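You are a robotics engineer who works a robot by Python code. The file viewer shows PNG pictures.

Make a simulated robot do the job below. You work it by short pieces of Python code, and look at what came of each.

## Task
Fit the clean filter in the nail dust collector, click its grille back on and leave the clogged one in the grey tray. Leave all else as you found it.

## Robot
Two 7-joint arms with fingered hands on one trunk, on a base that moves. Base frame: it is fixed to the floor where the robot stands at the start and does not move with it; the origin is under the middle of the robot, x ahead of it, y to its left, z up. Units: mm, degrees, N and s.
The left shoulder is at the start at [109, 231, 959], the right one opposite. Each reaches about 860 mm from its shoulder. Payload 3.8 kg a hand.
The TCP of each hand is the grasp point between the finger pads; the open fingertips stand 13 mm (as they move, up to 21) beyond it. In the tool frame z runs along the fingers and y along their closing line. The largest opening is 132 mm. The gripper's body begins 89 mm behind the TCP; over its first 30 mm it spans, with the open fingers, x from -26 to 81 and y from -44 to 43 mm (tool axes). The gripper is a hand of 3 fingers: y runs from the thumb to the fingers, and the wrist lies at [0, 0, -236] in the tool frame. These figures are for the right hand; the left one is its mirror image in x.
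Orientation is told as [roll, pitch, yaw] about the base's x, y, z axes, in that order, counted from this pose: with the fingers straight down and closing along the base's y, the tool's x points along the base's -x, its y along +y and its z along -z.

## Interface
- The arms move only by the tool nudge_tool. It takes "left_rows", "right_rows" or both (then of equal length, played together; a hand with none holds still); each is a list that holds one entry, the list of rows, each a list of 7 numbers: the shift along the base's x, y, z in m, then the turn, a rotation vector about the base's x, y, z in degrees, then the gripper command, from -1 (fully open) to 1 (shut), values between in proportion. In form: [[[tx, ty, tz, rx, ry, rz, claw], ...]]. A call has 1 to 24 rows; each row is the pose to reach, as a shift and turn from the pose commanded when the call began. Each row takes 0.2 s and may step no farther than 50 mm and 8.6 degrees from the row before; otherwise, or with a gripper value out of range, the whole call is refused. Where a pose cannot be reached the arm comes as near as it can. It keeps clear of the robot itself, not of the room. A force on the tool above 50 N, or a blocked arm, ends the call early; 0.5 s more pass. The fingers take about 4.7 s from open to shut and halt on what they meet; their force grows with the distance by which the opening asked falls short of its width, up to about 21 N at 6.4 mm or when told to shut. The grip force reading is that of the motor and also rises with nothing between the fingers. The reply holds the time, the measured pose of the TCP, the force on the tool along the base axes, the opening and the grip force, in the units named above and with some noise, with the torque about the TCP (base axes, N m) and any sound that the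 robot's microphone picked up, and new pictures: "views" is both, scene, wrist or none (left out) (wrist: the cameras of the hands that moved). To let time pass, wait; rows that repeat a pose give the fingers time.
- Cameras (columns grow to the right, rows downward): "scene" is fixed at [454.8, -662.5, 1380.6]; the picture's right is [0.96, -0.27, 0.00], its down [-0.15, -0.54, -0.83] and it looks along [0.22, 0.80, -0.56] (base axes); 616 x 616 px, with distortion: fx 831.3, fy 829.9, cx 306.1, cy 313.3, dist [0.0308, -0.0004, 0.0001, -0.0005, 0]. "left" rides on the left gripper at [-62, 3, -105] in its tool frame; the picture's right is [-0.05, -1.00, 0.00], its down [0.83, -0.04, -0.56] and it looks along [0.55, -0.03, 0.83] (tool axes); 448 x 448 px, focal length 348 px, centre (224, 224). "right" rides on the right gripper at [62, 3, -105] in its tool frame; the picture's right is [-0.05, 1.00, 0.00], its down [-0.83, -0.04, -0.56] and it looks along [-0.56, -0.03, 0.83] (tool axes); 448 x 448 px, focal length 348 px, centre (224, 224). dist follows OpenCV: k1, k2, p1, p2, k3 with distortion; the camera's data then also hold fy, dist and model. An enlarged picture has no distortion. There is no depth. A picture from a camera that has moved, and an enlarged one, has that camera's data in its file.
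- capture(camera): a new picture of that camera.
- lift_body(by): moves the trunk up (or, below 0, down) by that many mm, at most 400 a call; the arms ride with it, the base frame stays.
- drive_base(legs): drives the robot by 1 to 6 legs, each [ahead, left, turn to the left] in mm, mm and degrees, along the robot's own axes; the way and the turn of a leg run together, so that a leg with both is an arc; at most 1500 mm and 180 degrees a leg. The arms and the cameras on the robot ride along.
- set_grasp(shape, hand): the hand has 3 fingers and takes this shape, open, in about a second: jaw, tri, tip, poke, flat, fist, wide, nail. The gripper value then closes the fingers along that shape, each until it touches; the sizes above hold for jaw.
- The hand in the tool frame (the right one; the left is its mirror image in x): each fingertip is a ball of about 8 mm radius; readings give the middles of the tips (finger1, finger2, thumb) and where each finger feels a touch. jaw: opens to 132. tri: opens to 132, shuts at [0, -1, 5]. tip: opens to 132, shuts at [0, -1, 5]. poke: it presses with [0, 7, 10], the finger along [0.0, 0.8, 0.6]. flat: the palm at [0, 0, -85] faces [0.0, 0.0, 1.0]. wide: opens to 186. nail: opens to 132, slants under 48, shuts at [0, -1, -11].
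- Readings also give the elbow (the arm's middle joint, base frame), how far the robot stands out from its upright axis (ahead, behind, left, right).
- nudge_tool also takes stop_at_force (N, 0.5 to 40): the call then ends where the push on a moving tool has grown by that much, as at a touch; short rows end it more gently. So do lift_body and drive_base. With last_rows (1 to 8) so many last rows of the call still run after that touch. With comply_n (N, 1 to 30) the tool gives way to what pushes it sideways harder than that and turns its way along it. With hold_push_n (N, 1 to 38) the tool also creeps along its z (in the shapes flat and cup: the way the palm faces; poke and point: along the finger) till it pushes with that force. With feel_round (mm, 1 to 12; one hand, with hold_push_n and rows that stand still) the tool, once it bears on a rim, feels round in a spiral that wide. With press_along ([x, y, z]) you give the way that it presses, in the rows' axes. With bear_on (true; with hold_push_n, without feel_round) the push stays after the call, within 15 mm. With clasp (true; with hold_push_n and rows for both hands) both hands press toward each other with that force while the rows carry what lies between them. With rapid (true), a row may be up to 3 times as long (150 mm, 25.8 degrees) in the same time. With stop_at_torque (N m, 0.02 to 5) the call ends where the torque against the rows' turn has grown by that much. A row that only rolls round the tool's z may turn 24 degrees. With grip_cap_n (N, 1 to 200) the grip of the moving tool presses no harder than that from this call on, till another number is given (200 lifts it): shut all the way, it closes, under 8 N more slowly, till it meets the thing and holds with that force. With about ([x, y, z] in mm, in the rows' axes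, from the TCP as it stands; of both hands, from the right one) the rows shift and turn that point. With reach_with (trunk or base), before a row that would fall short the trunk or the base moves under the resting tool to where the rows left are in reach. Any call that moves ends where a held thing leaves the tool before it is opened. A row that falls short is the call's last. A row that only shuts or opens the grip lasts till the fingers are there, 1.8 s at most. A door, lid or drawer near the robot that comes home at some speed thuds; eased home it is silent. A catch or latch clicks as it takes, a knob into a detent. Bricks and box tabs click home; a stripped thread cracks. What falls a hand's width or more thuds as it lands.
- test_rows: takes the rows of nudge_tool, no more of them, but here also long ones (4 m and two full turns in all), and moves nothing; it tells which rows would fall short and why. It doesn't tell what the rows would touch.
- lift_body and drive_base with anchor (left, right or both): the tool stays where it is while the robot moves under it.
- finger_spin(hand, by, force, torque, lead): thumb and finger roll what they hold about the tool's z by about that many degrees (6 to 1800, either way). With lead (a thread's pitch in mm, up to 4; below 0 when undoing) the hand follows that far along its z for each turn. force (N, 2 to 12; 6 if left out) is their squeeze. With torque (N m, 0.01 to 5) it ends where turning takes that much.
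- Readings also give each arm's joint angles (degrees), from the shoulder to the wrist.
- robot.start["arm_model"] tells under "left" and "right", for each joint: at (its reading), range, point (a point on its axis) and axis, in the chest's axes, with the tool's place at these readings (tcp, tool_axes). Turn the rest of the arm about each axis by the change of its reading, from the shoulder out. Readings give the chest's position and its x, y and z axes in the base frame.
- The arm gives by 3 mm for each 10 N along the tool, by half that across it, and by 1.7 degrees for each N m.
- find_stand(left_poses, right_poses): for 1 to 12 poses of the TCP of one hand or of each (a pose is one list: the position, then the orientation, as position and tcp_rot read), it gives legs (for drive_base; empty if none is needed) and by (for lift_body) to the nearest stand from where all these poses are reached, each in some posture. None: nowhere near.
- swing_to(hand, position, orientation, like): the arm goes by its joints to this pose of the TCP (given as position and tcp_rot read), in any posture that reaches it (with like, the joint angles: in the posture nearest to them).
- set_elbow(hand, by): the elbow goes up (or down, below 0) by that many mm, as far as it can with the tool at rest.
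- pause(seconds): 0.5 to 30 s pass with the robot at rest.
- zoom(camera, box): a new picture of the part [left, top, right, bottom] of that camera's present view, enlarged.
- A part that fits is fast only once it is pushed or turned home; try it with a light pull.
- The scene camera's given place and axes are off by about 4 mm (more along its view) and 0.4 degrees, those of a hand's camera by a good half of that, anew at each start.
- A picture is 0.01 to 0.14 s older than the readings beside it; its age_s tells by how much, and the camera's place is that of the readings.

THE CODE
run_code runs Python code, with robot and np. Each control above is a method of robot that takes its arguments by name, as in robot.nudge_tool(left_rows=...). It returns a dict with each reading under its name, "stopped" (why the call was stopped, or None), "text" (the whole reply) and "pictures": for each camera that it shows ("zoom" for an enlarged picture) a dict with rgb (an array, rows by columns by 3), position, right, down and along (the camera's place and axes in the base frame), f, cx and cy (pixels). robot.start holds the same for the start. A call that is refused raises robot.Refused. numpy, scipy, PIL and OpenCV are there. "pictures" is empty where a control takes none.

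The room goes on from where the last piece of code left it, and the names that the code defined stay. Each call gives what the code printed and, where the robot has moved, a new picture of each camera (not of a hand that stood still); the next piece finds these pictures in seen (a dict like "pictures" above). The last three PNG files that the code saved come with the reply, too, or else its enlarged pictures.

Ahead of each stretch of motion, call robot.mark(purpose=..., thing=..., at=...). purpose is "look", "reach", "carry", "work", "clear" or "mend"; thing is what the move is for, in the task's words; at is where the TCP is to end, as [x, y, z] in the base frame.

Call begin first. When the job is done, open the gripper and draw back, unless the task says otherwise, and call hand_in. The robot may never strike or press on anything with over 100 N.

Request:
begin()

```text
The code runs in /workdir/runs/start0.
time_s: 0.0
left_position: [493.9, 244.9, 1044.8]
left_tcp_rot: [0.0, 0.0, 0.0]
left_ft_force: [0.6, 1.0, 0.0]
left_wrist_torque: [-0.01, 0.0, 0.0]
left_finger_gap: 131.8
left_grasp_force: 0.1
left_shape: jaw
left_fingertips: [[-12.8, 74.0, 5.1], [12.0, 73.0, 5.2], [0.3, -75.2, 3.5]]
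left_joint angles: [166.4, 75.3, -91.8, 83.6, -57.9, 115.2, -42.5]
left_elbow: [300.0, 422.6, 1137.5]
right_position: [410.5, -157.6, 975.5]
right_tcp_rot: [0.0, -0.1, -0.1]
right_ft_force: [0.2, 0.3, 0.3]
right_wrist_torque: [0.02, 0.03, -0.02]
right_finger_gap: 132.0
right_grasp_force: 0.0
right_shape: jaw
right_fingertips: [[11.8, 73.8, 4.8], [-12.6, 73.8, 5.5], [0.5, -75.3, 4.2]]
right_joint angles: [140.2, 70.6, -54.6, 110.5, 123.5, -115.2, -7.3]
right_elbow: [354.3, -409.8, 1070.8]
trunk travel left (down, up): [-236.0, 246.0]
robot x, y, heading: [0.7, -1.2, -0.2]
stands out: [582.0, 300.0, 492.0, 486.0]
chest position: [67.0, 0.2, 942.4]
chest axes: [[0.808, 0.0, -0.5892], [0.0, 1.0, 0.0], [0.5892, 0.0, 0.808]]
at 0 s; pictures: scene, right, left
```

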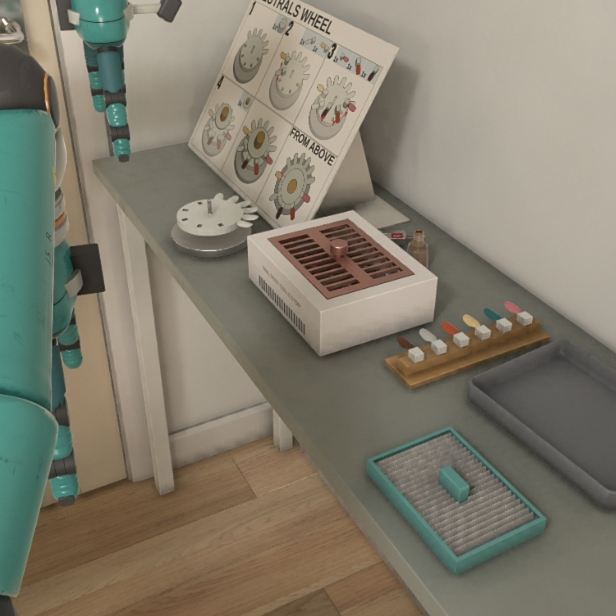

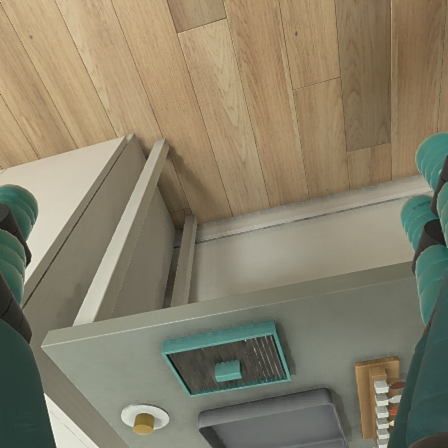

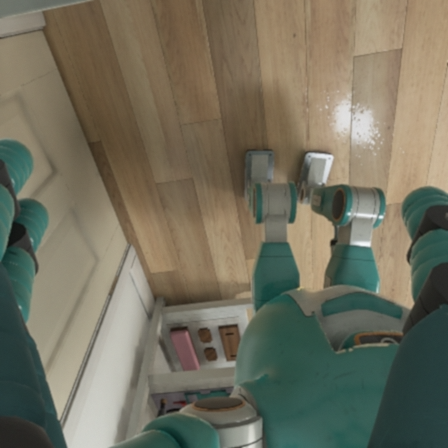

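```python
import numpy as np, cv2
from PIL import Image
print(robot.start.keys())
for k,v in robot.start['pictures'].items():
    print(k,{a:b for a,b in v.items() if a!='rgb'})
z1=robot.zoom(camera='scene',box=[235,190,450,370])
z2=robot.zoom(camera='scene',box=[350,400,560,590])
z3=robot.zoom(camera='right',box=[140,290,360,448])
print(z1['text'])
for i,z in enumerate([z1,z2,z3]):
    p=z['pictures']['zoom']; print({a:b for a,b in p.items() if a!='rgb'}, p['rgb'].shape)
print(robot.start['arm_model'])
```

```text
dict_keys(['stopped', 'text', 'time_s', 'left_position', 'left_tcp_rot', 'left_ft_force', 'left_wrist_torque', 'left_finger_gap', 'left_grasp_force', 'left_shape', 'left_fingertips', 'left_joint angles', 'left_elbow', 'right_position', 'right_tcp_rot', 'right_ft_force', 'right_wrist_torque', 'right_finger_gap', 'right_grasp_force', 'right_shape', 'right_fingertips', 'right_joint angles', 'right_elbow', 'trunk travel left (down, up)', 'robot x, y, heading', 'stands out', 'chest position', 'chest axes', 'pictures', 'arm_model'])
scene {'position': array([ 454.8, -662.5, 1380.6]), 'right': array([ 0.9632, -0.2689,  0.    ]), 'down': array([-0.1508, -0.54  , -0.8281]), 'along': array([ 0.2227,  0.7976, -0.5606]), 'f': 831.3, 'cx': 306.1, 'cy': 313.3, 'fy': 829.9, 'dist': array([ 0.0308, -0.0004,  0.0001, -0.0005,  0.    ]), 'model': 'radial', 'age_s': 0.051}
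right {'position': array([ 347.7, -153.6, 1080.8]), 'right': array([ 5.220e-02,  9.987e-01, -4.000e-04]), 'down': array([ 0.8289, -0.0431,  0.5577]), 'along': array([ 0.5569, -0.0296, -0.83  ]), 'f': 348.0, 'cx': 224.0, 'cy': 224.0, 'age_s': 0.042}
left {'position': array([ 558.2,  249.5, 1149.5]), 'right': array([ 0.0517, -0.9986,  0.0011]), 'down': array([-0.8299, -0.0424,  0.5564]), 'along': array([-0.5556, -0.0297, -0.8309]), 'f': 348.0, 'cx': 224.0, 'cy': 224.0, 'age_s': 0.025}
2.87 times; it has an f, cx and cy of its own
{'position': array([ 454.8, -662.5, 1380.6]), 'right': array([ 0.9632, -0.2689,  0.    ]), 'down': array([-0.1508, -0.54  , -0.8281]), 'along': array([ 0.2227,  0.7976, -0.5606]), 'f': 2383.3, 'cx': 203.6, 'cy': 403.4, 'age_s': 0.051} (616, 616, 3)
{'position': array([ 454.8, -662.5, 1380.6]), 'right': array([ 0.9632, -0.2689,  0.    ]), 'down': array([-0.1508, -0.54  , -0.8281]), 'along': array([ 0.2227,  0.7976, -0.5606]), 'f': 2444.8, 'cx': -128.8, 'cy': -225.6, 'age_s': 0.051} (616, 616, 3)
{'position': array([ 347.7, -153.6, 1080.8]), 'right': array([ 5.220e-02,  9.987e-01, -4.000e-04]), 'down': array([ 0.8289, -0.0431,  0.5577]), 'along': array([ 0.5569, -0.0296, -0.83  ]), 'f': 708.6, 'cx': 171.1, 'cy': -8.1, 'age_s': 0.042} (448, 448, 3)
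{'left': {'at': [166.38, 75.29, -91.83, 83.57, -57.87, 115.16, -42.46], 'range': [[-66.0, 170.0], [-23.0, 147.0], [-147.0, 147.0], [2.0, 144.0], [-164.0, 164.0], [-115.0, 115.0], [-172.0, 172.0]], 'point': [[20.0, 173.9, 0.0], [24.8, 231.0, 38.4], [36.8, 294.8, 110.1], [71.7, 421.5, 296.0], [97.8, 379.8, 382.7], [147.0, 244.7, 525.1], [179.4, 244.7, 480.7]], 'axis': [[0.0, -0.9553, -0.2955], [-0.9719, -0.0696, 0.2249], [-0.1244, -0.6593, -0.7415], [0.965, 0.0934, -0.245], [-0.2433, 0.6675, -0.7037], [0.596, 0.6753, 0.4345], [-0.5892, 0.0001, 0.808]], 'slides': [False, False, False, False, False, False, False], 'tcp': [286.3, 244.7, 334.2], 'tool_axes': [[-0.808, -0.0002, -0.5892], [-0.0001, 1.0, -0.0003], [0.5892, -0.0001, -0.808]]}, 'right': {'at': [140.24, 70.56, -54.59, 110.52, 123.5, -115.17, -7.25], 'range': [[-66.0, 170.0], [-23.0, 147.0], [-147.0, 147.0], [2.0, 144.0], [-164.0, 164.0], [-115.0, 115.0], [-172.0, 172.0]], 'point': [[20.0, -173.9, 0.0], [33.0, -232.3, 34.5], [70.0, -293.3, 99.8], [155.3, -414.3, 272.6], [150.4, -338.8, 337.6], [118.2, -157.1, 420.5], [150.7, -157.1, 376.2]], 'axis': [[0.0, -0.9553, 0.2955], [0.7687, -0.189, -0.611], [0.3816, -0.6311, 0.6753], [-0.9239, -0.2818, 0.2587], [-0.1591, 0.8981, 0.4101], [0.8, -0.1261, 0.5866], [0.5912, -0.0005, -0.8065]], 'slides': [False, False, False, False, False, False, False], 'tcp': [258.0, -157.2, 229.9], 'tool_axes': [[-0.8065, -0.0001, -0.5912], [0.0002, 1.0, -0.0004], [0.5912, -0.0005, -0.8065]]}}
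at 0 s; pictures: 002_zoom.png, 003_zoom.png, 004_zoom.png
```

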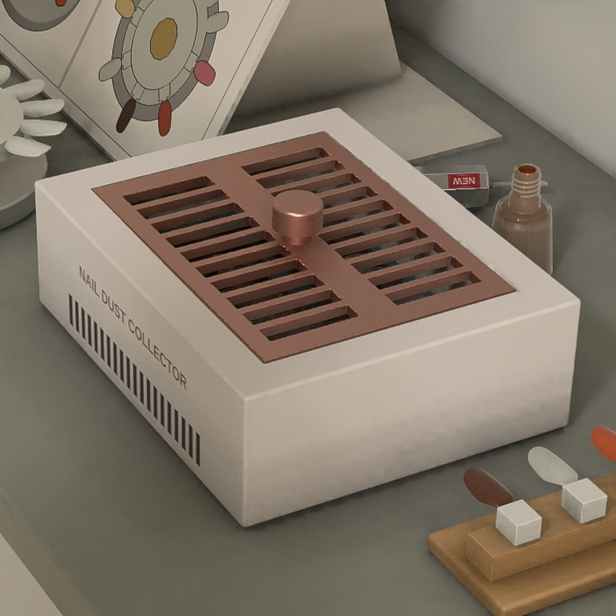

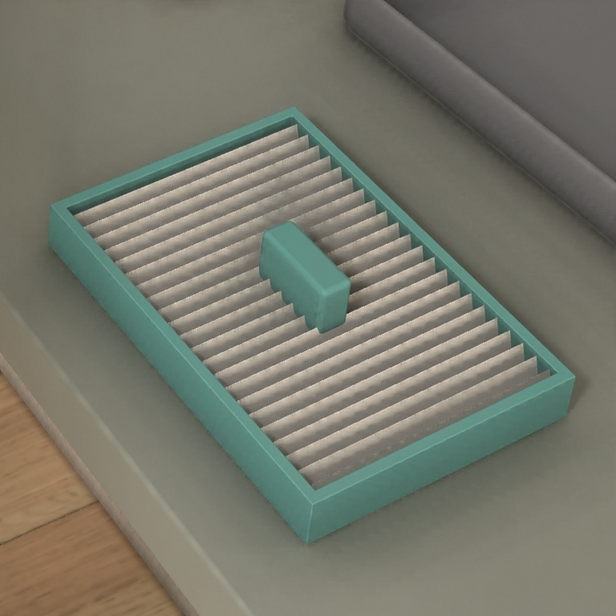

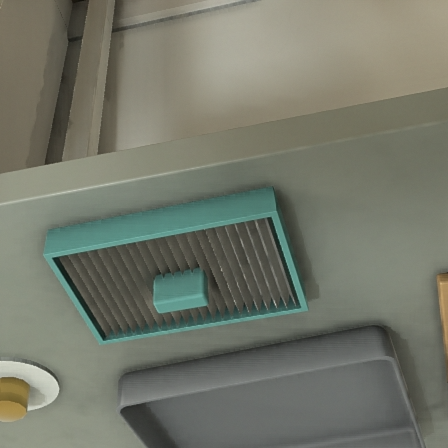

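```python
np.set_printoptions(precision=1,suppress=True)
def ray(p,u,v):
    if 'dist' in p:
        K=np.array([[p['f'],0,p['cx']],[0,p['fy'],p['cy']],[0,0,1]])
        x,y=cv2.undistortPoints(np.array([[[u,v]]],float),K,np.array(p['dist']))[0,0]
    else:
        x=(u-p['cx'])/p['f']; y=(v-p['cy'])/p['f']
    d=np.array(p['along'])+x*np.array(p['right'])+y*np.array(p['down'])
    return np.array(p['position'],float), d/np.linalg.norm(d)
def onz(p,u,v,z):
    o,d=ray(p,u,v); return o+d*(z-o[2])/d[2]
def tri(*obs):
    A=np.zeros((3,3));b=np.zeros(3);R=[]
    for p,u,v in obs:
        o,d=ray(p,u,v);M=np.eye(3)-np.outer(d,d);A+=M;b+=M@o;R.append((o,M))
    X=np.linalg.solve(A,b)
    return X,[round(float(np.linalg.norm(M@(X-o))),1) for o,M in R]
def proj(p,X):
    d=np.array(X,float)-p['position']
    x=d@p['right']/(d@p['along']);y=d@p['down']/(d@p['along'])
    if 'dist' in p:
        r2=x*x+y*y;k=1+p['dist'][0]*r2+p['dist'][1]*r2*r2
        return np.array([p['cx']+p['f']*x*k,p['cy']+p['fy']*y*k])
    return np.array([p['cx']+p['f']*x,p['cy']+p['f']*y])
Z1,Z2,Z3=[z['pictures']['zoom'] for z in (z1,z2,z3)]
S0=robot.start['pictures']['scene'];R0=robot.start['pictures']['right']
for a,b in [((295,107),(306,309)),((51,205),(277,211)),((313,503),(44,256)),((575,376),(101,344)),((309,543),(48,230)),((49,247),(273,187))]:
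    print(tri((Z2,*a),(Z3,*b)))
def zoom(cam,box):
    return robot.zoom(camera=cam,box=box)['pictures']['zoom']
Z4=zoom('scene',[416,320,616,520])
Z5=zoom('right',[20,280,240,448])
Z6=zoom('scene',[290,200,393,303])
```

```text
(array([765.8, -92.3, 818.5]), [3.5, 3.5])
(array([ 670.6, -113.7,  817.8]), [4.1, 4.1])
(array([ 703. , -249.4,  818.6]), [3.9, 3.9])
(array([ 799. , -226.1,  818.1]), [3.9, 3.9])
(array([ 703.6, -249.6,  800.4]), [3.4, 3.4])
(array([ 670.8, -114.1,  799.8]), [4.7, 4.7])
at 0 s; pictures: 005_zoom.png, 006_zoom.png, 007_zoom.png
```

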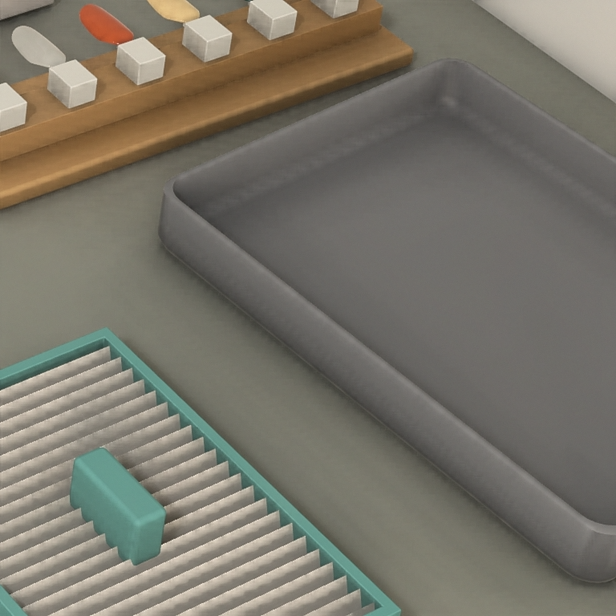

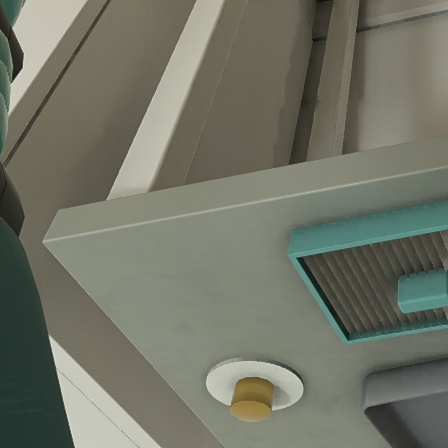

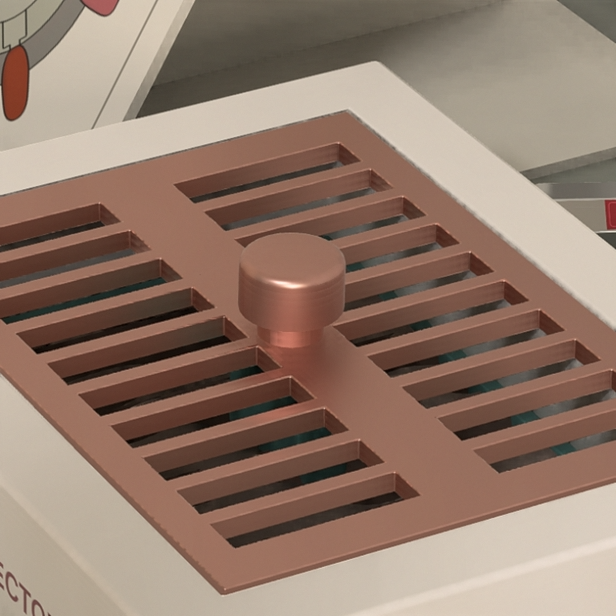

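```python
T=800
def height(p,base,u,v):
    o,d=ray(p,u,v)
    t=((base[:2]-o[:2])@d[:2])/(d[:2]@d[:2]); return o+t*d
for b,t in [((245,528),(246,399)),((569,424),(580,300)),((40,299),(36,182))]:
    B=onz(Z1,*b,T);print(B,height(Z1,B,*t))
for H in (870,):
    print('top',[onz(Z1,*t,H) for t in [(246,399),(580,300),(338,107),(36,182)]])
    G=[onz(Z1,*t,H) for t in [(266,363),(517,291),(327,131),(92,188)]]
    print('grille',G,np.mean(G,0),[np.linalg.norm(G[i]-G[i-1]) for i in range(4)],[np.degrees(np.arctan2(*(G[i]-G[i-1])[[1,0]])) for i in range(4)])
    c=np.mean(G,0)
    print('knob top',height(Z6,c,292,259),'neck base',height(Z6,c,291,349), 'dia',107/Z6['f']*np.linalg.norm(c-Z6['position']), 66/Z6['f']*np.linalg.norm(c-Z6['position']))
F=[onz(Z2,*t,818) for t in [(295,107),(51,205),(313,503),(575,376)]]
print(F,np.mean(F,0),[np.linalg.norm(F[i]-F[i-1]) for i in range(4)],[np.degrees(np.arctan2(*(F[i]-F[i-1])[[1,0]])) for i in range(4)])
print('tab',height(Z2,np.mean(F,0),306,256))
print('tray',onz(Z4,160,245,T),onz(Z4,585,582,T),height(Z4,onz(Z4,160,245,T),164,187))
print([onz(Z4,*t,826) for t in [(160,185),(455,55),(590,538)]])
print('table edge',[onz(S0,*t,T) for t in [(93,161),(185,143),(446,615),(615,338),(440,232)]])
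print('table corner',onz(Z5,44,241,T),onz(Z5,218,447,T),'disk',onz(Z5,255,383,T))
print('rack',[onz(S0,*t,T) for t in [(385,363),(410,391),(552,341)]])
print('wheel',onz(S0,212,238,T),'bottle',onz(S0,417,265,T))
```

```text
[677.4  72.7 800. ] [677.2  72.8 862.8]
[832.2 106.2 800. ] [831.5 106.6 862.3]
[635.5 267.3 800. ] [636.1 267.2 861.7]
top [array([674.1,  62.5, 870. ]), array([825.9,  95.2, 870. ]), array([784.8, 285.5, 870. ]), array([633.2, 252.4, 870. ])]
grille [array([688.8,  84.6, 870. ]), array([803.8, 108.7, 870. ]), array([772.4, 263.9, 870. ]), array([655.8, 240.4, 870. ])] [730.2 174.4 870. ] [np.float64(159.28653109748493), np.float64(117.49027054489761), np.float64(158.37405302860756), np.float64(118.91105788914557)] [np.float64(-78.04764446345368), np.float64(11.827735105456496), np.float64(101.44034070637228), np.float64(-168.6134979250715)]
knob top [729.6 174.6 887.1] neck base [729.9 174.5 866. ] dia 21.934401899182177 13.529631078000222
[array([763.3, -96.3, 818. ]), array([ 667.4, -118.8,  818. ]), array([ 700. , -252.7,  818. ]), array([ 795.5, -230.2,  818. ])] [ 731.5 -174.5  818. ] [np.float64(137.70742263279436), np.float64(98.46252353029806), np.float64(137.8130886913344), np.float64(98.15027632859213)] [np.float64(103.52702790632534), np.float64(-166.80928085710462), np.float64(-76.34338732218141), np.float64(13.251127512149974)]
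tab [ 731.2 -174.3  831.5]
tray [808.5 -43.3 800. ] [ 865.1 -221.5  800. ] [807.3 -42.6 825.7]
[array([806.3, -41.5, 826. ]), array([943.9,  -0.3, 826. ]), array([ 857.6, -226.6,  826. ])]
table edge [array([460.8, 707.1, 800. ]), array([623.5, 744.1, 800. ]), array([ 677.2, -286.4,  800. ]), array([1025.2,   14.3,  800. ]), array([930. , 314.8, 800. ])]
table corner [ 711.4 -405.4  800. ] [ 987.5 -353.3  800. ] disk [ 886.9 -303.9  800. ]
rack [array([745.1,  41.4, 800. ]), array([754.1, -13.3, 800. ]), array([950.3,  28.8, 800. ])]
wheel [607.2 386.2 800. ] bottle [862.6 236.2 800. ]
at 0 s; pictures: none, as the robot has not moved
```

```python
for H in (862.5,):
    C=[onz(Z1,*t,H) for t in [(246,399),(580,300),(338,107),(36,182)]]
    print('top',C,np.mean(C,0),[np.linalg.norm(C[i]-C[i-1]) for i in range(4)])
    G=[onz(Z1,*t,H) for t in [(266,363),(517,291),(327,131),(92,188)]]
    print('grille',G,np.mean(G,0),[np.linalg.norm(G[i]-G[i-1]) for i in range(4)],[np.degrees(np.arctan2(*(G[i]-G[i-1])[[1,0]])) for i in range(4)])
    c=np.mean(G,0)
    print('knob top',height(Z6,c,292,259),'head bottom',height(Z6,c,292,304),'neck base',height(Z6,c,291,349))
def ortho(p,z,x0,x1,y0,y1,s):
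    xs=np.arange(x1,x0,-1/s);ys=np.arange(y1,y0,-1/s)
    X,Y=np.meshgrid(xs,ys,indexing='ij')
    D=np.stack([X,Y,np.full_like(X,z)],-1)-p['position']
    a=D@p['along'];x=D@p['right']/a;y=D@p['down']/a
    if 'dist' in p:
        r2=x*x+y*y;k=1+p['dist'][0]*r2;x=x*k;y=y*k
    u=p['cx']+p['f']*x;v=p['cy']+p.get('fy',p['f'])*y
    u[a<0]=-9
    return cv2.remap(p['rgb'],u.astype('f'),v.astype('f'),cv2.INTER_CUBIC)
a=ortho(S0,800,450,1100,-450,750,1);b=ortho(R0,800,450,1100,-450,750,1)
m=np.where(a.sum(-1,keepdims=True)>0,a,b).copy()
for x in range(500,1100,100):
    cv2.line(m,(0,1100-x),(1200,1100-x),(255,255,0),1);cv2.putText(m,str(x),(0,1100-x),0,0.4,(255,0,0))
for y in range(-400,750,100):
    cv2.line(m,(750-y,0),(750-y,650),(255,255,0),1);cv2.putText(m,str(y),(750-y,12),0,0.4,(255,0,0))
Image.fromarray(m).save('map.png')
Z7=zoom('scene',[80,100,330,350]);Image.fromarray(Z7['rgb']).save('z7.png')
Z8=zoom('scene',[402,432,505,535]);Image.fromarray(Z8['rgb']).save('z8.png')
```

```text
top [array([677.3,  73.1, 862.5]), array([831.4, 106.3, 862.5]), array([789.7, 299.4, 862.5]), array([635.8, 265.9, 862.5])] [733.5 186.2 862.5] [np.float64(197.14507933855245), np.float64(157.59764525599294), np.float64(197.5408449791005), np.float64(157.4756599801112)]
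grille [array([692.2,  95.6, 862.5]), array([808.9, 120. , 862.5]), array([777. , 277.5, 862.5]), array([658.8, 253.7, 862.5])] [734.2 186.7 862.5] [np.float64(161.62622750020952), np.float64(119.21603832610924), np.float64(160.70034640446838), np.float64(120.65769504967939)] [np.float64(-78.04764446345368), np.float64(11.827735105456519), np.float64(101.44034070637225), np.float64(-168.61349792507153)]
knob top [733.7 186.9 879.8] head bottom [733.9 186.8 869.2] neck base [733.9 186.8 858.5]
at 0 s; pictures: map.png, z7.png, z8.png
```

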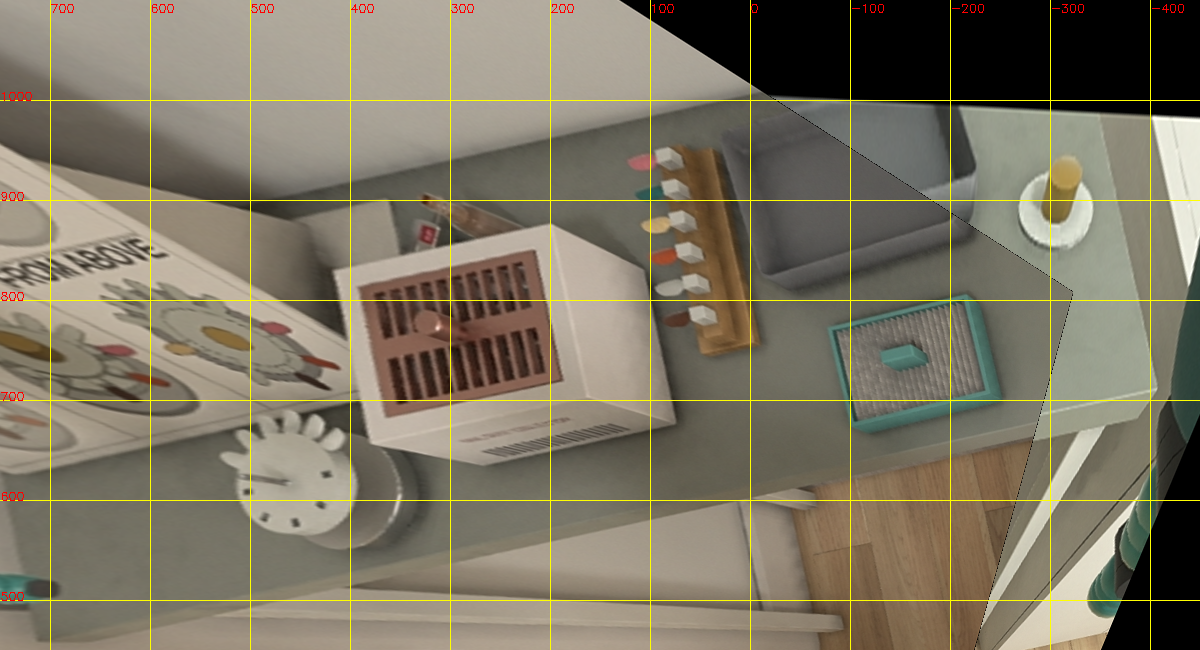

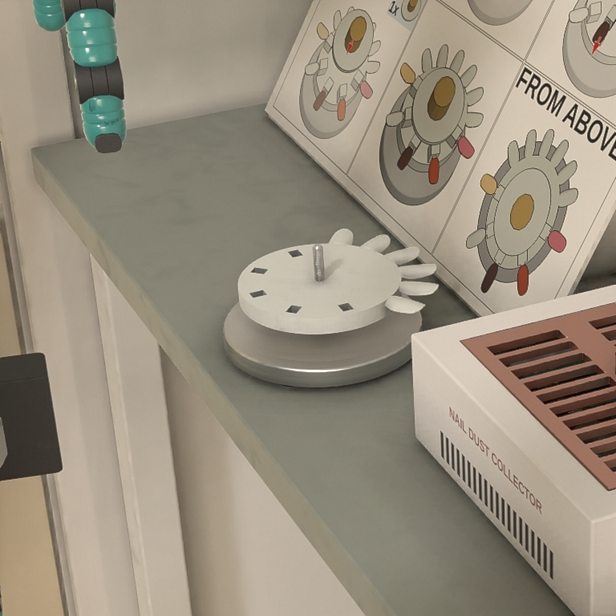

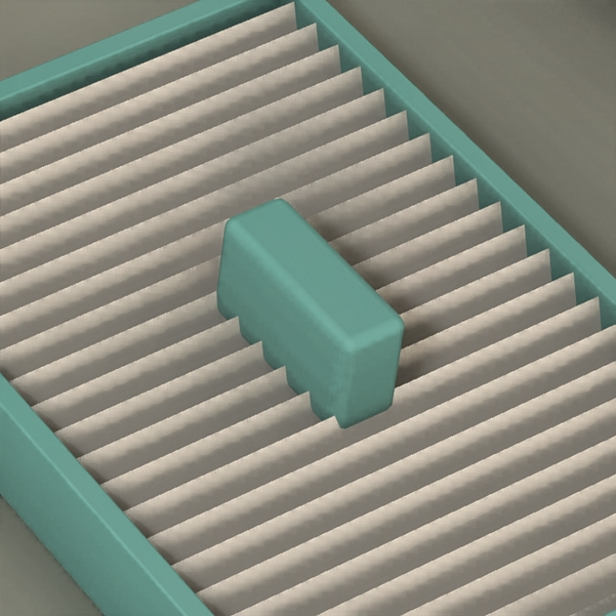

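```python
LP=[[734,187,878,0,0,12],[734,187,980,0,0,12],[560,400,1000,0,0,12]]
for yaw in (102,-78):
    RP=[[734,187,850,0,0,yaw],[734,187,940,0,0,yaw],[900,-113,835,0,0,yaw+4],[900,-113,930,0,0,yaw+4],[731.5,-174.5,830,0,0,yaw+1],[731.5,-174.5,930,0,0,yaw+1]]
    r=robot.find_stand(left_poses=LP,right_poses=RP);print(yaw,r)
L0=robot.start['pictures']['left']
print([onz(L0,*t,0) for t in [(258,150),(318,152),(45,30),(130,245),(160,300),(250,300)]])
print([onz(R0,*t,0) for t in [(165,140),(130,135),(0,170),(190,217)]])
print('tab',[onz(Z8,*t,831.5) for t in [(228,219),(283,197),(405,320),(349,348)]])
```

```text
102 {'stopped': None, 'text': 'legs: [[375.0, 75.0, 0.0]]\nby: 0.0', 'legs': [[375.0, 75.0, 0.0]], 'by': 0.0, 'pictures': {}}
-78 {'stopped': None, 'text': 'legs: [[375.0, 75.0, 0.0]]\nby: 0.0', 'legs': [[375.0, 75.0, 0.0]], 'by': 0.0, 'pictures': {}}
[array([105.1, 106.3,   0. ]), array([ 108.6, -103.8,    0. ]), array([437.8, 760.6,   0. ]), array([-334.8,  591.7,    0. ]), array([-650.9,  483.9,    0. ]), array([-629.7,   65.5,    0. ])]
[array([ 737.6, -364.8,    0. ]), array([ 715.3, -474. ,    0. ]), array([ 813.2, -938.9,    0. ]), array([1035.3, -315.9,    0. ])]
tab [array([ 723.1, -160.8,  831.5]), array([ 733.2, -158.7,  831.5]), array([ 740.4, -187.7,  831.5]), array([ 729.9, -190.7,  831.5])]
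at 0 s; pictures: scene
```

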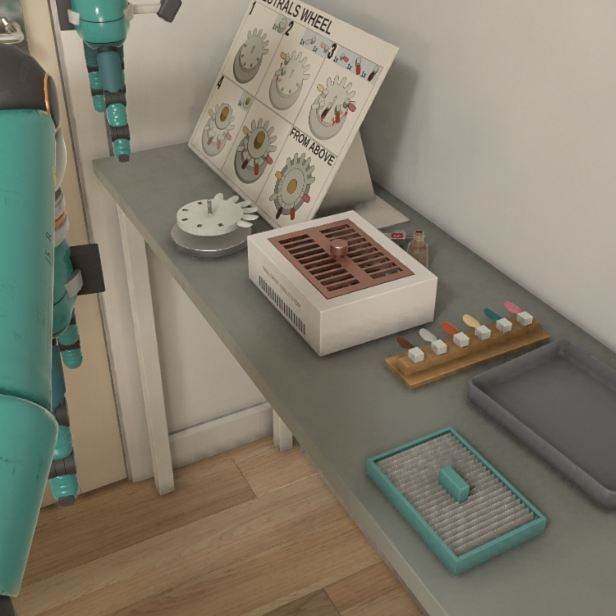

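```python
from scipy.spatial.transform import Rotation as Rot
from scipy.optimize import least_squares
AM=robot.start['arm_model']
def fk(h,q):
    m=AM[h];R=np.eye(3);t=np.zeros(3);pts=[]
    for i in range(7):
        p=np.array(m['point'][i]);a=np.array(m['axis'][i]);a=a/np.linalg.norm(a)
        pts.append(R@p+t)
        Ri=Rot.from_rotvec(a*np.radians(q[i]-m['at'][i])).as_matrix()
        t=R@(p-Ri@p)+t;R=R@Ri
    return R@np.array(m['tcp'])+t,R@np.array(m['tool_axes']).T,pts
D0=np.diag([-1.,1,-1])
def RM(rpy): return Rot.from_euler('xyz',rpy,degrees=True).as_matrix()@D0
def chest(x,y,hd,cp=np.array([66.3,1.4,942.4]),pitch=36.1):
    Rz=Rot.from_euler('z',hd,degrees=True).as_matrix()
    return Rz@cp+[x,y,0],Rz@Rot.from_euler('y',pitch,degrees=True).as_matrix()
def ik(h,ch,P,rpy,q0=None):
    m=AM[h];rg=np.array(m['range']);q0=np.clip(np.array(m['at'] if q0 is None else q0,float),rg[:,0]+.5,rg[:,1]-.5)
    Pt=ch[1].T@(np.array(P)-ch[0]);Rt=ch[1].T@RM(rpy)
    mid=rg.mean(1);hw=(rg[:,1]-rg[:,0])/2
    def f(q):
        p,R,_=fk(h,q)
        return np.r_[p-Pt,np.degrees(Rot.from_matrix(R@Rt.T).as_rotvec())*3,0.5*((q-mid)/hw)**8,0.001*(q-q0)]
    s=least_squares(f,q0,bounds=(rg[:,0],rg[:,1]),max_nfev=80)
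    e=np.linalg.norm(s.fun[:6]);el=ch[1]@fk(h,s.x)[2][3]+ch[0]
    return s.x,round(e,1),el
c=chest(0.7,-1.2,0)
print(c[1]@fk('left',AM['left']['at'])[0]+c[0],[c[1]@p+c[0] for p in fk('left',AM['left']['at'])[2]])
for st in [(300,20,12),(340,20,12),(340,20,0),(370,40,5)]:
    c=chest(*st);print('stand',st)
    for P in LP+[[600,380,960,0,0,12]]: print(' L',P,*ik('left',c,P[:3],P[3:]))
    for yaw in (102,):
        for P in [[734,187,850,0,0,yaw],[734,187,940,0,0,yaw],[900,-113,835,0,0,yaw+4],[900,-113,930,0,0,yaw+4],[731.5,-174.5,830,0,0,yaw+1],[731.5,-174.5,930,0,0,yaw+1]]:
            print(' R',P,*ik('right',c,P[:3],P[3:]))
print('board base',onz(S0,188,147,T),onz(S0,283,231,T),'foot',onz(S0,410,221,T),onz(S0,375,196,T))
```

```text
[ 495.2  244.9 1043.7] [array([ 83.2, 174.1, 930.6]), array([109.7, 231.2, 958.8]), array([ 161.6,  295. , 1009.7]), array([ 299.3,  421.7, 1139.3]), array([ 371.5,  380. , 1194. ]), array([ 495.2,  244.9, 1280.1]), array([ 495.2,  244.9, 1225.1])]
stand (300, 20, 12)
 L [734, 187, 878, 0, 0, 12] [146.4  60.3 -81.2 107.6 -64.4  93.1 -10.4] 0.0 [ 596.4  450.9 1085.5]
 L [734, 187, 980, 0, 0, 12] [156.5  58.2 -79.6  94.9 -56.5 103.7 -15.1] 0.0 [ 582.1  429.7 1130.1]
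 L [560, 400, 1000, 0, 0, 12] [170.  106.5 -83.8 121.3 -47.8 115.  -29.7] 19.8 [ 370.7  577.1 1060.8]
 L [600, 380, 960, 0, 0, 12] [154.  100.1 -74.8 121.2 -52.2 112.2 -28. ] 0.0 [ 409.3  570.8 1067.3]
 R [734, 187, 850, 0, 0, 102] [145.   35.2 -79.8  90.2 110.8 -91.6 -93.2] 0.0 [ 752.3 -110.9 1067.5]
 R [734, 187, 940, 0, 0, 102] [153.6  34.7 -77.7  80.5 117.8 -99.6 -97.9] 0.0 [ 729.  -105.2 1113. ]
 R [900, -113, 835, 0, 0, 106] [ 138.6   78.7  -88.9   95.1  107.8  -92.5 -138.2] 0.0 [ 718.1 -349.3 1049.1]
 R [900, -113, 930, 0, 0, 106] [ 151.6   75.9  -92.5   85.5  113.9 -102.1 -141.8] 0.0 [ 709.3 -331.2 1092.4]
 R [731.5, -174.5, 830, 0, 0, 103] [ 127.1  103.7  -68.9  134.1  113.8  -94.2 -119.7] 0.0 [ 620.7 -450.3 1032.8]
 R [731.5, -174.5, 930, 0, 0, 103] [ 149.6   99.8  -75.8  123.4  124.3 -107.4 -119.6] 0.0 [ 628.5 -435.  1061.5]
stand (340, 20, 12)
 L [734, 187, 878, 0, 0, 12] [146.1  63.3 -78.  116.1 -62.7  93.   -4.3] 0.0 [ 625.7  464.2 1085.2]
 L [734, 187, 980, 0, 0, 12] [156.2  61.5 -75.6 103.3 -53.9 103.8  -8.6] 0.0 [ 611.4  445.2 1128.6]
 L [560, 400, 1000, 0, 0, 12] [ 79.8 136.4  -3.4 118.8 -34.7 106.2 -50. ] 0.0 [ 305.7  516.1 1130.1]
 L [600, 380, 960, 0, 0, 12] [151.3 105.  -67.3 126.7 -47.2 114.  -25. ] 0.0 [ 423.9  577.4 1056.9]
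 R [734, 187, 850, 0, 0, 102] [145.1  34.3 -77.3  96.3 111.  -91.5 -85.7] 0.0 [ 790.9 -106.1 1068.1]
 R [734, 187, 940, 0, 0, 102] [153.5  34.3 -74.3  86.9 118.5 -99.4 -90.2] 0.0 [ 768.  -103.5 1113.7]
 R [900, -113, 835, 0, 0, 106] [ 135.7   82.6  -83.1  105.   107.7  -93.9 -131.4] 0.0 [ 747.3 -368.5 1042.3]
 R [900, -113, 930, 0, 0, 106] [ 151.7   80.1  -89.3   95.7  115.4 -102.5 -134.9] 0.0 [ 737.5 -352.  1089.4]
 R [731.5, -174.5, 830, 0, 0, 103] [  87.7  102.4  -22.   139.7  118.2  -98.8 -112.4] 0.0 [ 658.3 -458.4 1007.1]
 R [731.5, -174.5, 930, 0, 0, 103] [ 148.   102.2  -69.2  130.   129.4 -107.7 -113.7] 0.0 [ 657.7 -443.3 1058.1]
stand (340, 20, 0)
 L [734, 187, 878, 0, 0, 12] [145.2  80.4 -76.9 126.8 -60.2  94.7   1.8] 0.0 [ 656.4  473.1 1075.2]
 L [734, 187, 980, 0, 0, 12] [156.4  77.2 -74.7 113.5 -50.8 106.6  -0.9] 0.0 [ 649.1  454.7 1113.6]
 L [560, 400, 1000, 0, 0, 12] [107.6 145.8 -27.1 123.5 -34.4 115.  -48.1] 0.0 [ 326.8  514.8 1088.4]
 L [600, 380, 960, 0, 0, 12] [105.5 138.2 -28.8 129.  -38.8 107.3 -40.9] 0.0 [ 367.7  532.4 1085.8]
 R [734, 187, 850, 0, 0, 102] [147.2  18.9 -75.6  82.6 109.5 -92.8 -95.3] 0.0 [ 740.7 -111.  1061.8]
 R [734, 187, 940, 0, 0, 102] [ 155.7   18.8  -72.    72.5  116.  -100.8 -100.2] 0.0 [ 716.4 -103.6 1107.8]
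 R [900, -113, 835, 0, 0, 106] [ 135.5   62.3  -80.    92.1  105.7  -94.9 -135.6] 0.0 [ 729.2 -356.2 1037.7]
 R [900, -113, 930, 0, 0, 106] [ 151.    60.7  -88.6   82.6  115.8 -100.  -141. ] 0.0 [ 711.2 -335.8 1101.9]
 R [731.5, -174.5, 830, 0, 0, 103] [ 129.5   85.6  -67.7  132.6  113.   -94.3 -114.7] 0.0 [ 644.9 -458.8 1032.5]
 R [731.5, -174.5, 930, 0, 0, 103] [ 150.3   84.7  -75.   122.1  125.3 -102.3 -118.4] 0.0 [ 632.  -444.8 1086. ]
stand (370, 40, 5)
 L [734, 187, 878, 0, 0, 12] [145.4  70.6 -74.  127.  -59.5  93.3   7.1] 0.0 [ 683.1  479.9 1082.5]
 L [734, 187, 980, 0, 0, 12] [155.8  68.7 -70.9 113.6 -49.5 104.5   3.4] 0.0 [ 669.3  463.7 1123.3]
 L [560, 400, 1000, 0, 0, 12] [104.3 140.9 -17.9 126.3 -29.3 113.5 -42.3] 0.0 [ 338.1  541.4 1094.2]
 L [600, 380, 960, 0, 0, 12] [ 96.9 135.  -15.9 131.5 -33.9 104.2 -37. ] 0.0 [ 375.9  552.8 1099.6]
 R [734, 187, 850, 0, 0, 102] [145.8  28.  -74.5  97.4 110.8 -91.8 -84.7] 0.0 [ 795.9 -105.  1066.8]
 R [734, 187, 940, 0, 0, 102] [154.1  28.4 -70.4  88.  118.4 -99.6 -89.2] 0.0 [ 773.2 -102.6 1112.8]
 R [900, -113, 835, 0, 0, 106] [ 133.3   76.3  -77.9  106.1  107.1  -95.2 -130.6] 0.0 [ 751.1 -369.9 1036. ]
 R [900, -113, 930, 0, 0, 106] [ 151.3   74.7  -87.2   96.8  116.6 -101.4 -135.1] 0.0 [ 736.3 -352.8 1094.8]
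 R [731.5, -174.5, 830, 0, 0, 103] [ 102.5   96.3  -35.   141.2  117.9  -99.7 -111.8] 0.0 [ 661.3 -458.1 1002.5]
 R [731.5, -174.5, 930, 0, 0, 103] [ 149.    97.4  -69.1  130.7  130.4 -105.7 -115.3] 0.0 [ 649.5 -444.5 1067.2]
board base [625.8 724.7 800. ] [710.7 379.3 800. ] foot [900.6 358.6 800. ] [878.6 452.  800. ]
at 0 s; pictures: none, as the robot has not moved
```

```python
th=np.radians(12);U=np.array([np.cos(th),np.sin(th),0]);V=np.array([-np.sin(th),np.cos(th),0]);W=np.array([0,0,1.])
def onplane(p,u,v,P0,n):
    o,d=ray(p,u,v);return o+d*((np.array(P0)-o)@n)/(d@n)
print('cabinet top',[onplane(Z5,*t,[715,-474,0],V) for t in [(50,335),(165,447)]],onplane(R0,25,300,[715,-474,0],V))
print('board top',onplane(S0,398,48,[710.7,379.3,800],V))
Image.fromarray(zoom('right',[0,120,330,448])['rgb']).save('a.png')
c=chest(255,10,10)
for P in [[734,187,878,0,0,12],[734,187,960,0,0,12],[575,385,950,0,0,12]]: print(' L',P,*ik('left',c,P[:3],P[3:]))
for P in [[734,187,850,0,0,102],[734,187,940,0,0,102],[900,-113,835,0,0,106],[900,-113,930,0,0,106],[731.5,-174.5,830,0,0,103],[731.5,-174.5,930,0,0,103]]:
    print(' R',P,*ik('right',c,P[:3],P[3:]))
```

```text
cabinet top [array([ 833.8, -448.7,  788.6]), array([1016.7, -409.9,  786.1])] [ 718.6 -473.2  709.9]
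board top [ 887.6  416.9 1039.9]
 L [734, 187, 878, 0, 0, 12] [146.6  60.7 -84.9  99.7 -65.6  93.4 -17.3] 0.0 [ 565.4  432.2 1084.5]
 L [734, 187, 960, 0, 0, 12] [154.8  58.8 -84.2  90.  -59.7 101.9 -21.1] 0.0 [ 555.1  414.4 1120.6]
 L [575, 385, 950, 0, 0, 12] [152.1 103.  -76.2 119.6 -55.6 112.2 -31.9] 0.0 [ 370.7  562.  1058.4]
 R [734, 187, 850, 0, 0, 102] [ 145.7   30.2  -82.5   76.8  110.6  -92.2 -103.9] 0.0 [ 696.6 -108.9 1064.4]
 R [734, 187, 940, 0, 0, 102] [ 154.4   28.8  -81.6   66.1  117.  -100.3 -109.3] 0.0 [ 671.2  -97.7 1109.8]
 R [900, -113, 835, 0, 0, 106] [ 136.4   68.4  -86.7   79.5  105.9  -94.3 -145.2] 0.0 [ 690.6 -324.4 1040.9]
 R [900, -113, 930, 0, 0, 106] [ 150.8   65.1  -95.3   68.9  113.5 -101.4 -150.6] 0.0 [ 677.5 -300.1 1096. ]
 R [731.5, -174.5, 830, 0, 0, 103] [ 132.9   94.7  -77.7  123.6  110.3  -93.7 -123.7] 0.0 [ 600.8 -441.9 1037.1]
 R [731.5, -174.5, 930, 0, 0, 103] [ 151.2   91.9  -82.4  113.6  119.7 -105.1 -125.5] 0.0 [ 599.3 -426.7 1074.8]
at 0 s; pictures: a.png
```

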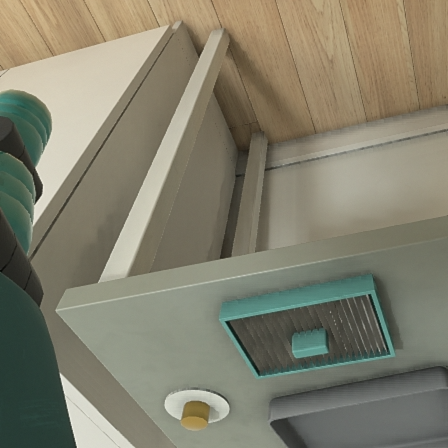

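```python
robot.mark(purpose='reach',thing='grille of the nail dust collector',at=[714,335,1045])
r=robot.drive_base(legs=[[270,-15,10]])
print(r['text'])
```

```text
time_s: 2.3
left_position: [713.8, 336.1, 1043.2]
left_tcp_rot: [0.0, 0.0, 10.0]
left_ft_force: [-0.1, 0.5, -0.4]
left_wrist_torque: [-0.01, 0.01, -0.02]
left_finger_gap: 131.8
left_grasp_force: 0.1
left_shape: jaw
left_fingertips: [[-12.8, 74.0, 5.1], [12.0, 73.0, 5.2], [0.3, -75.2, 3.5]]
left_joint angles: [166.4, 75.3, -91.8, 83.6, -57.9, 115.2, -42.5]
left_elbow: [486.9, 475.4, 1138.8]
right_position: [700.4, -74.6, 975.5]
right_tcp_rot: [0.0, -0.1, 10.0]
right_ft_force: [-0.9, 0.1, 0.3]
right_wrist_torque: [0.0, 0.0, 0.03]
right_finger_gap: 132.0
right_grasp_force: 0.1
right_shape: jaw
right_fingertips: [[11.8, 73.8, 4.8], [-12.6, 73.8, 5.5], [0.5, -75.3, 4.2]]
right_joint angles: [140.2, 70.6, -54.6, 110.5, 123.5, -115.2, -7.3]
right_elbow: [687.6, -339.8, 1073.3]
trunk travel left (down, up): [-236.0, 246.0]
robot x, y, heading: [266.1, 5.9, 10.1]
stands out: [582.0, 299.0, 492.0, 486.0]
chest position: [333.8, 18.4, 942.1]
chest axes: [[0.7953, 0.1417, -0.5894], [-0.1753, 0.9845, 0.0], [0.5803, 0.1033, 0.8079]]
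at 2 s; pictures: scene, right, left
```

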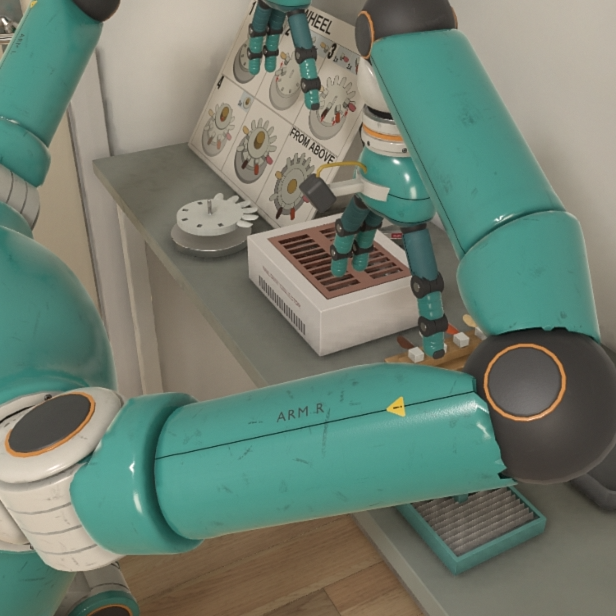

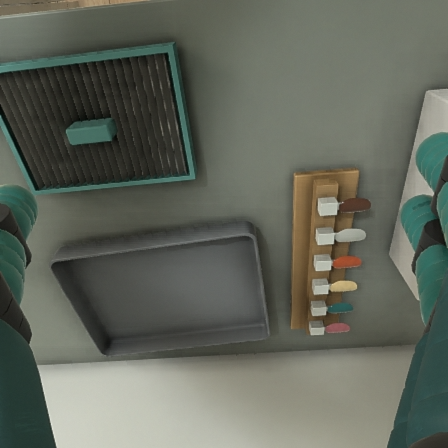

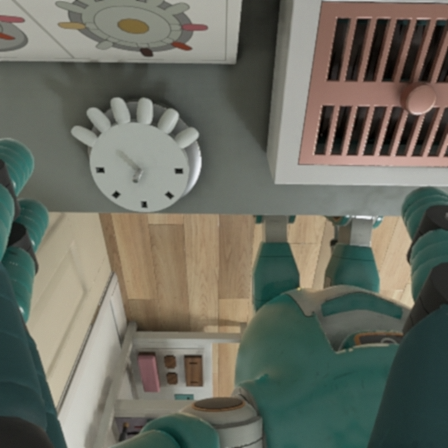

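```python
L1=seen['left'];R1=seen['right'];S1=seen['scene']
ZL1=zoom('left',[248,0,448,200]);ZR1=zoom('right',[0,20,210,230]);ZR2=zoom('right',[40,170,280,410])
def show(p,name,s=2,marks=(),lines=()):
    im=cv2.resize(p['rgb'],None,fx=s,fy=s,interpolation=cv2.INTER_CUBIC)
    for X in marks:
        u=(proj(p,X)+.5)*s-.5;cv2.drawMarker(im,(int(round(u[0])),int(round(u[1]))),(255,0,0),cv2.MARKER_CROSS,12,1)
    for Ls in lines:
        pts=np.array([(proj(p,X)+.5)*s-.5 for X in Ls]);cv2.polylines(im,[np.round(pts*16).astype(np.int32)],True,(255,255,0),1,cv2.LINE_AA,4)
    Image.fromarray(im).save(name)
def up(p,s=2):
    q=dict(p);q['rgb']=cv2.resize(p['rgb'],None,fx=s,fy=s,interpolation=cv2.INTER_CUBIC);q['f']=p['f']*s;q['cx']=(p['cx']+.5)*s-.5;q['cy']=(p['cy']+.5)*s-.5
    if 'fy' in p:q['fy']=p['fy']*s
    return q
show(ZL1,'a.png',marks=[[733.8,186.8,880]]+G+C);show(ZR1,'b.png',marks=F);show(ZR2,'c.png')
```

```text
at 2 s; pictures: a.png, b.png, c.png
```

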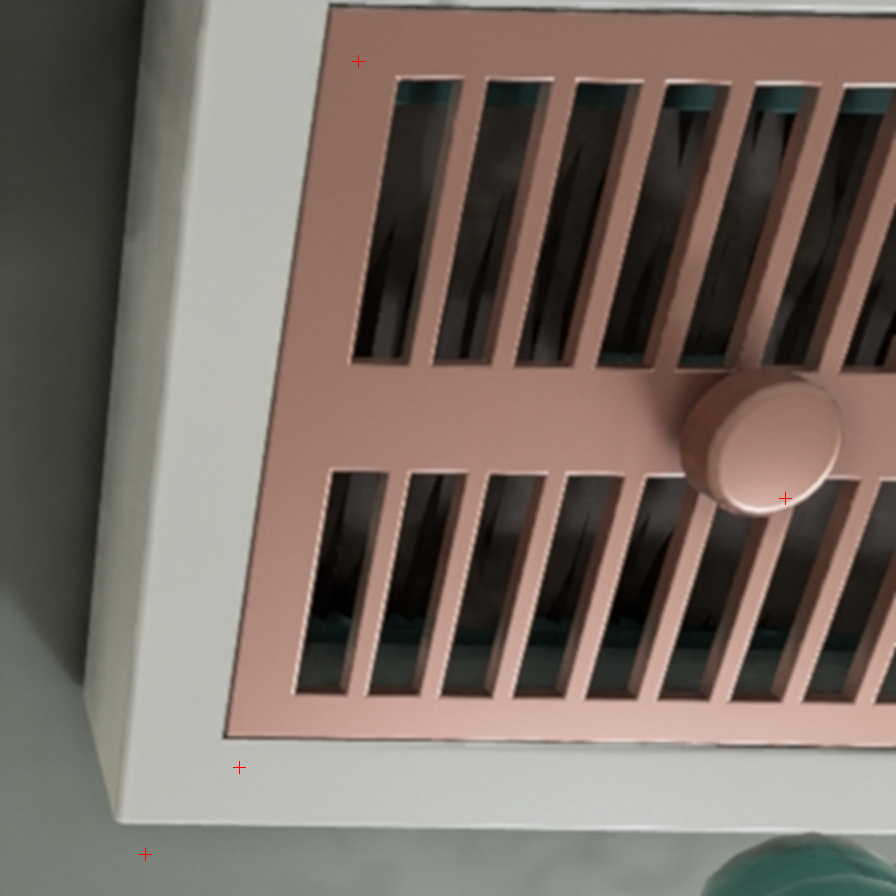

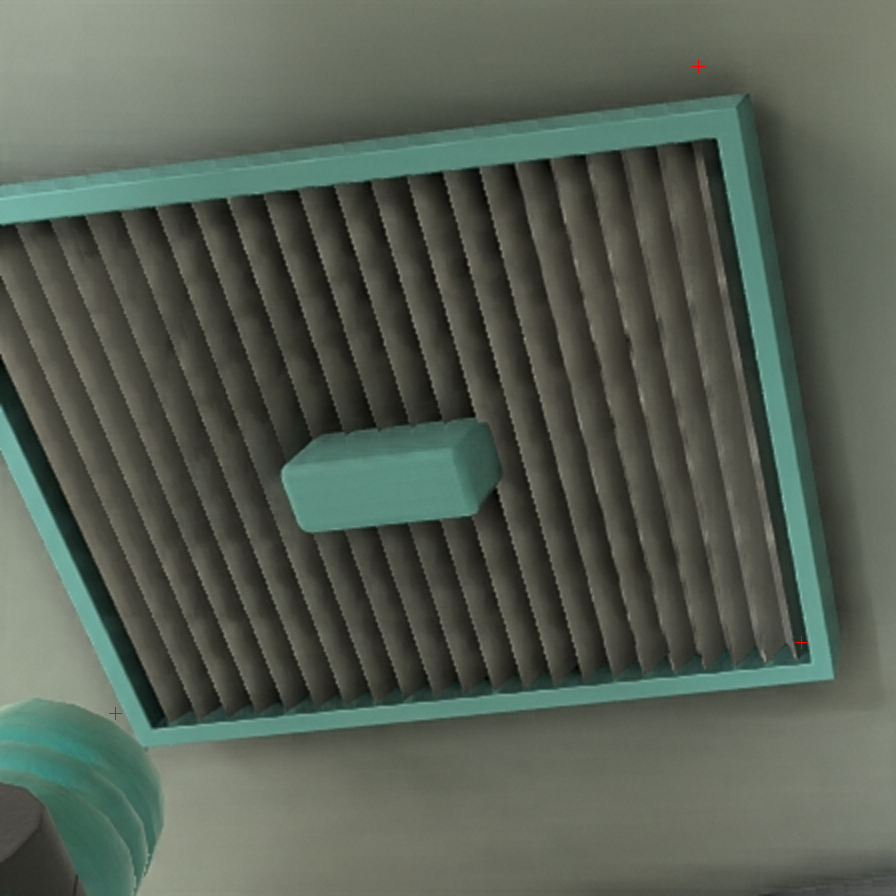

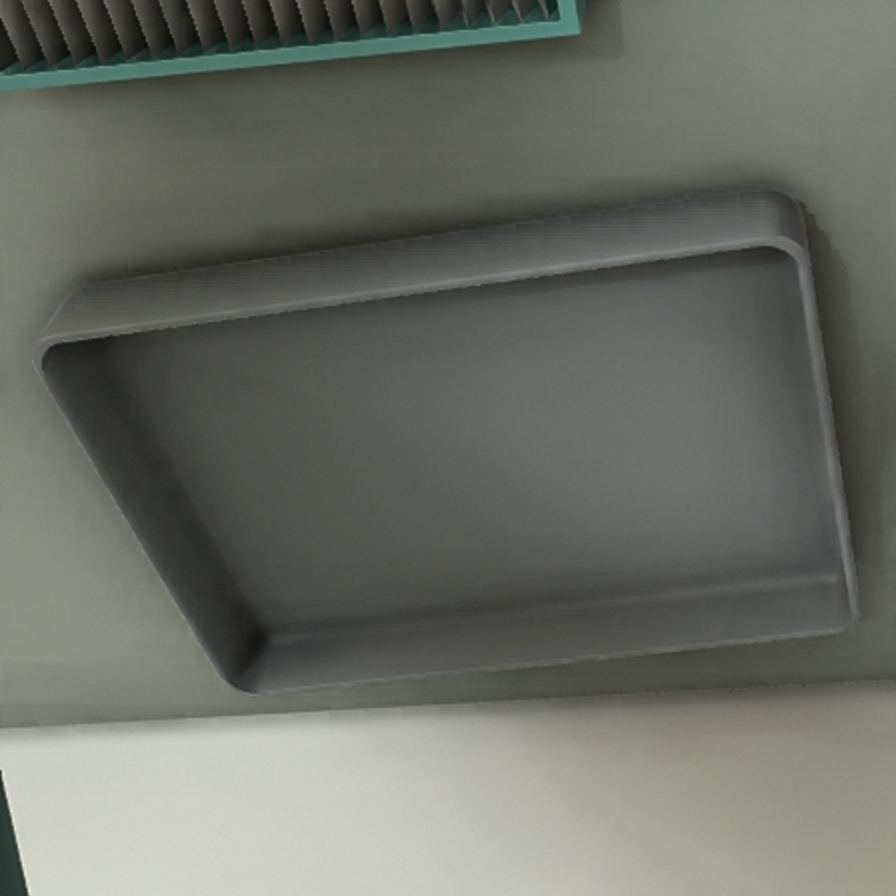

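```python
A=up(ZL1);B=up(ZR1);Cc=up(ZR2)
for a,b in [((327,131),(330,5)),((92,188),(225,738)),((36,182),(117,823))]:
    print(tri((Z1,*a),(A,*b)),onz(A,*b,862.5))
print('knob',tri((Z6,292,259),(A,776,444)),onz(A,776,444,880))
e=[onz(A,*t,862.5) for t in [(330,5),(895,14),(225,738),(895,746)]];print(e,np.degrees(np.arctan2(*(e[0]-e[1])[[1,0]])),np.degrees(np.arctan2(*(e[2]-e[3])[[1,0]])),np.degrees(np.arctan2(*(e[0]-e[2])[[1,0]])),np.linalg.norm(e[0]-e[2]))
for a,b,c in [((306,309),(834,679),(295,107)),((277,211),(737,108),(51,205)),((101,344),(146,746),(575,376))]:
    print(tri((Z3,*a),(B,*b)),tri((Z2,*c),(B,*b)),onz(B,*b,818))
TR=[onz(Cc,*t,826) for t in [(22,343),(806,231),(861,630),(235,697)]];print(TR,np.mean(TR,0),[np.linalg.norm(TR[i]-TR[i-1]) for i in range(4)],[np.degrees(np.arctan2(*(TR[i]-TR[i-1])[[1,0]])) for i in range(4)])
```

```text
(array([781.3, 284.2, 858.7]), [1.9, 1.9]) [782.9 284.5 862.5]
(array([661.2, 257.9, 859.4]), [1.5, 1.5]) [663.9 258.5 862.5]
(array([638.1, 272.7, 858.2]), [1.0, 1.0]) [641.2 273.6 862.5]
knob (array([738.3, 191.9, 876.6]), [2.9, 2.9]) [741.4 193.  880. ]
[array([782.9, 284.5, 862.5]), array([801.6, 199.1, 862.5]), array([663.9, 258.5, 862.5]), array([692.4, 128.8, 862.5])] 102.34232714825657 102.37173795308387 12.294261308432716 121.82090534252266
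(array([769.6, -89.7, 819.6]), [0.4, 0.4]) (array([769.7, -89.4, 812.4]), [3.0, 3.0]) [770.2 -89.4 818. ]
(array([ 672. , -111.9,  821.1]), [0.3, 0.3]) (array([ 671.6, -112.8,  811.7]), [1.7, 1.7]) [ 672.5 -112.5  818. ]
(array([ 800.6, -224. ,  820.9]), [0.0, 0.0]) (array([ 800.9, -226.5,  814.8]), [3.0, 3.0]) [ 802.4 -225.5  818. ]
[array([ 870.6, -223. ,  826. ]), array([811.4, -31.7, 826. ]), array([954.4,  10.5, 826. ]), array([1011.6, -179.3,  826. ])] [ 912.  -105.9  826. ] [np.float64(147.57341881542044), np.float64(200.3030101065646), np.float64(149.07767318920594), np.float64(198.19037973449105)] [np.float64(-162.75540598134768), np.float64(107.1958097553951), np.float64(16.42996546425293), np.float64(-73.23523175284966)]
at 2 s; pictures: none, as the robot has not moved
```

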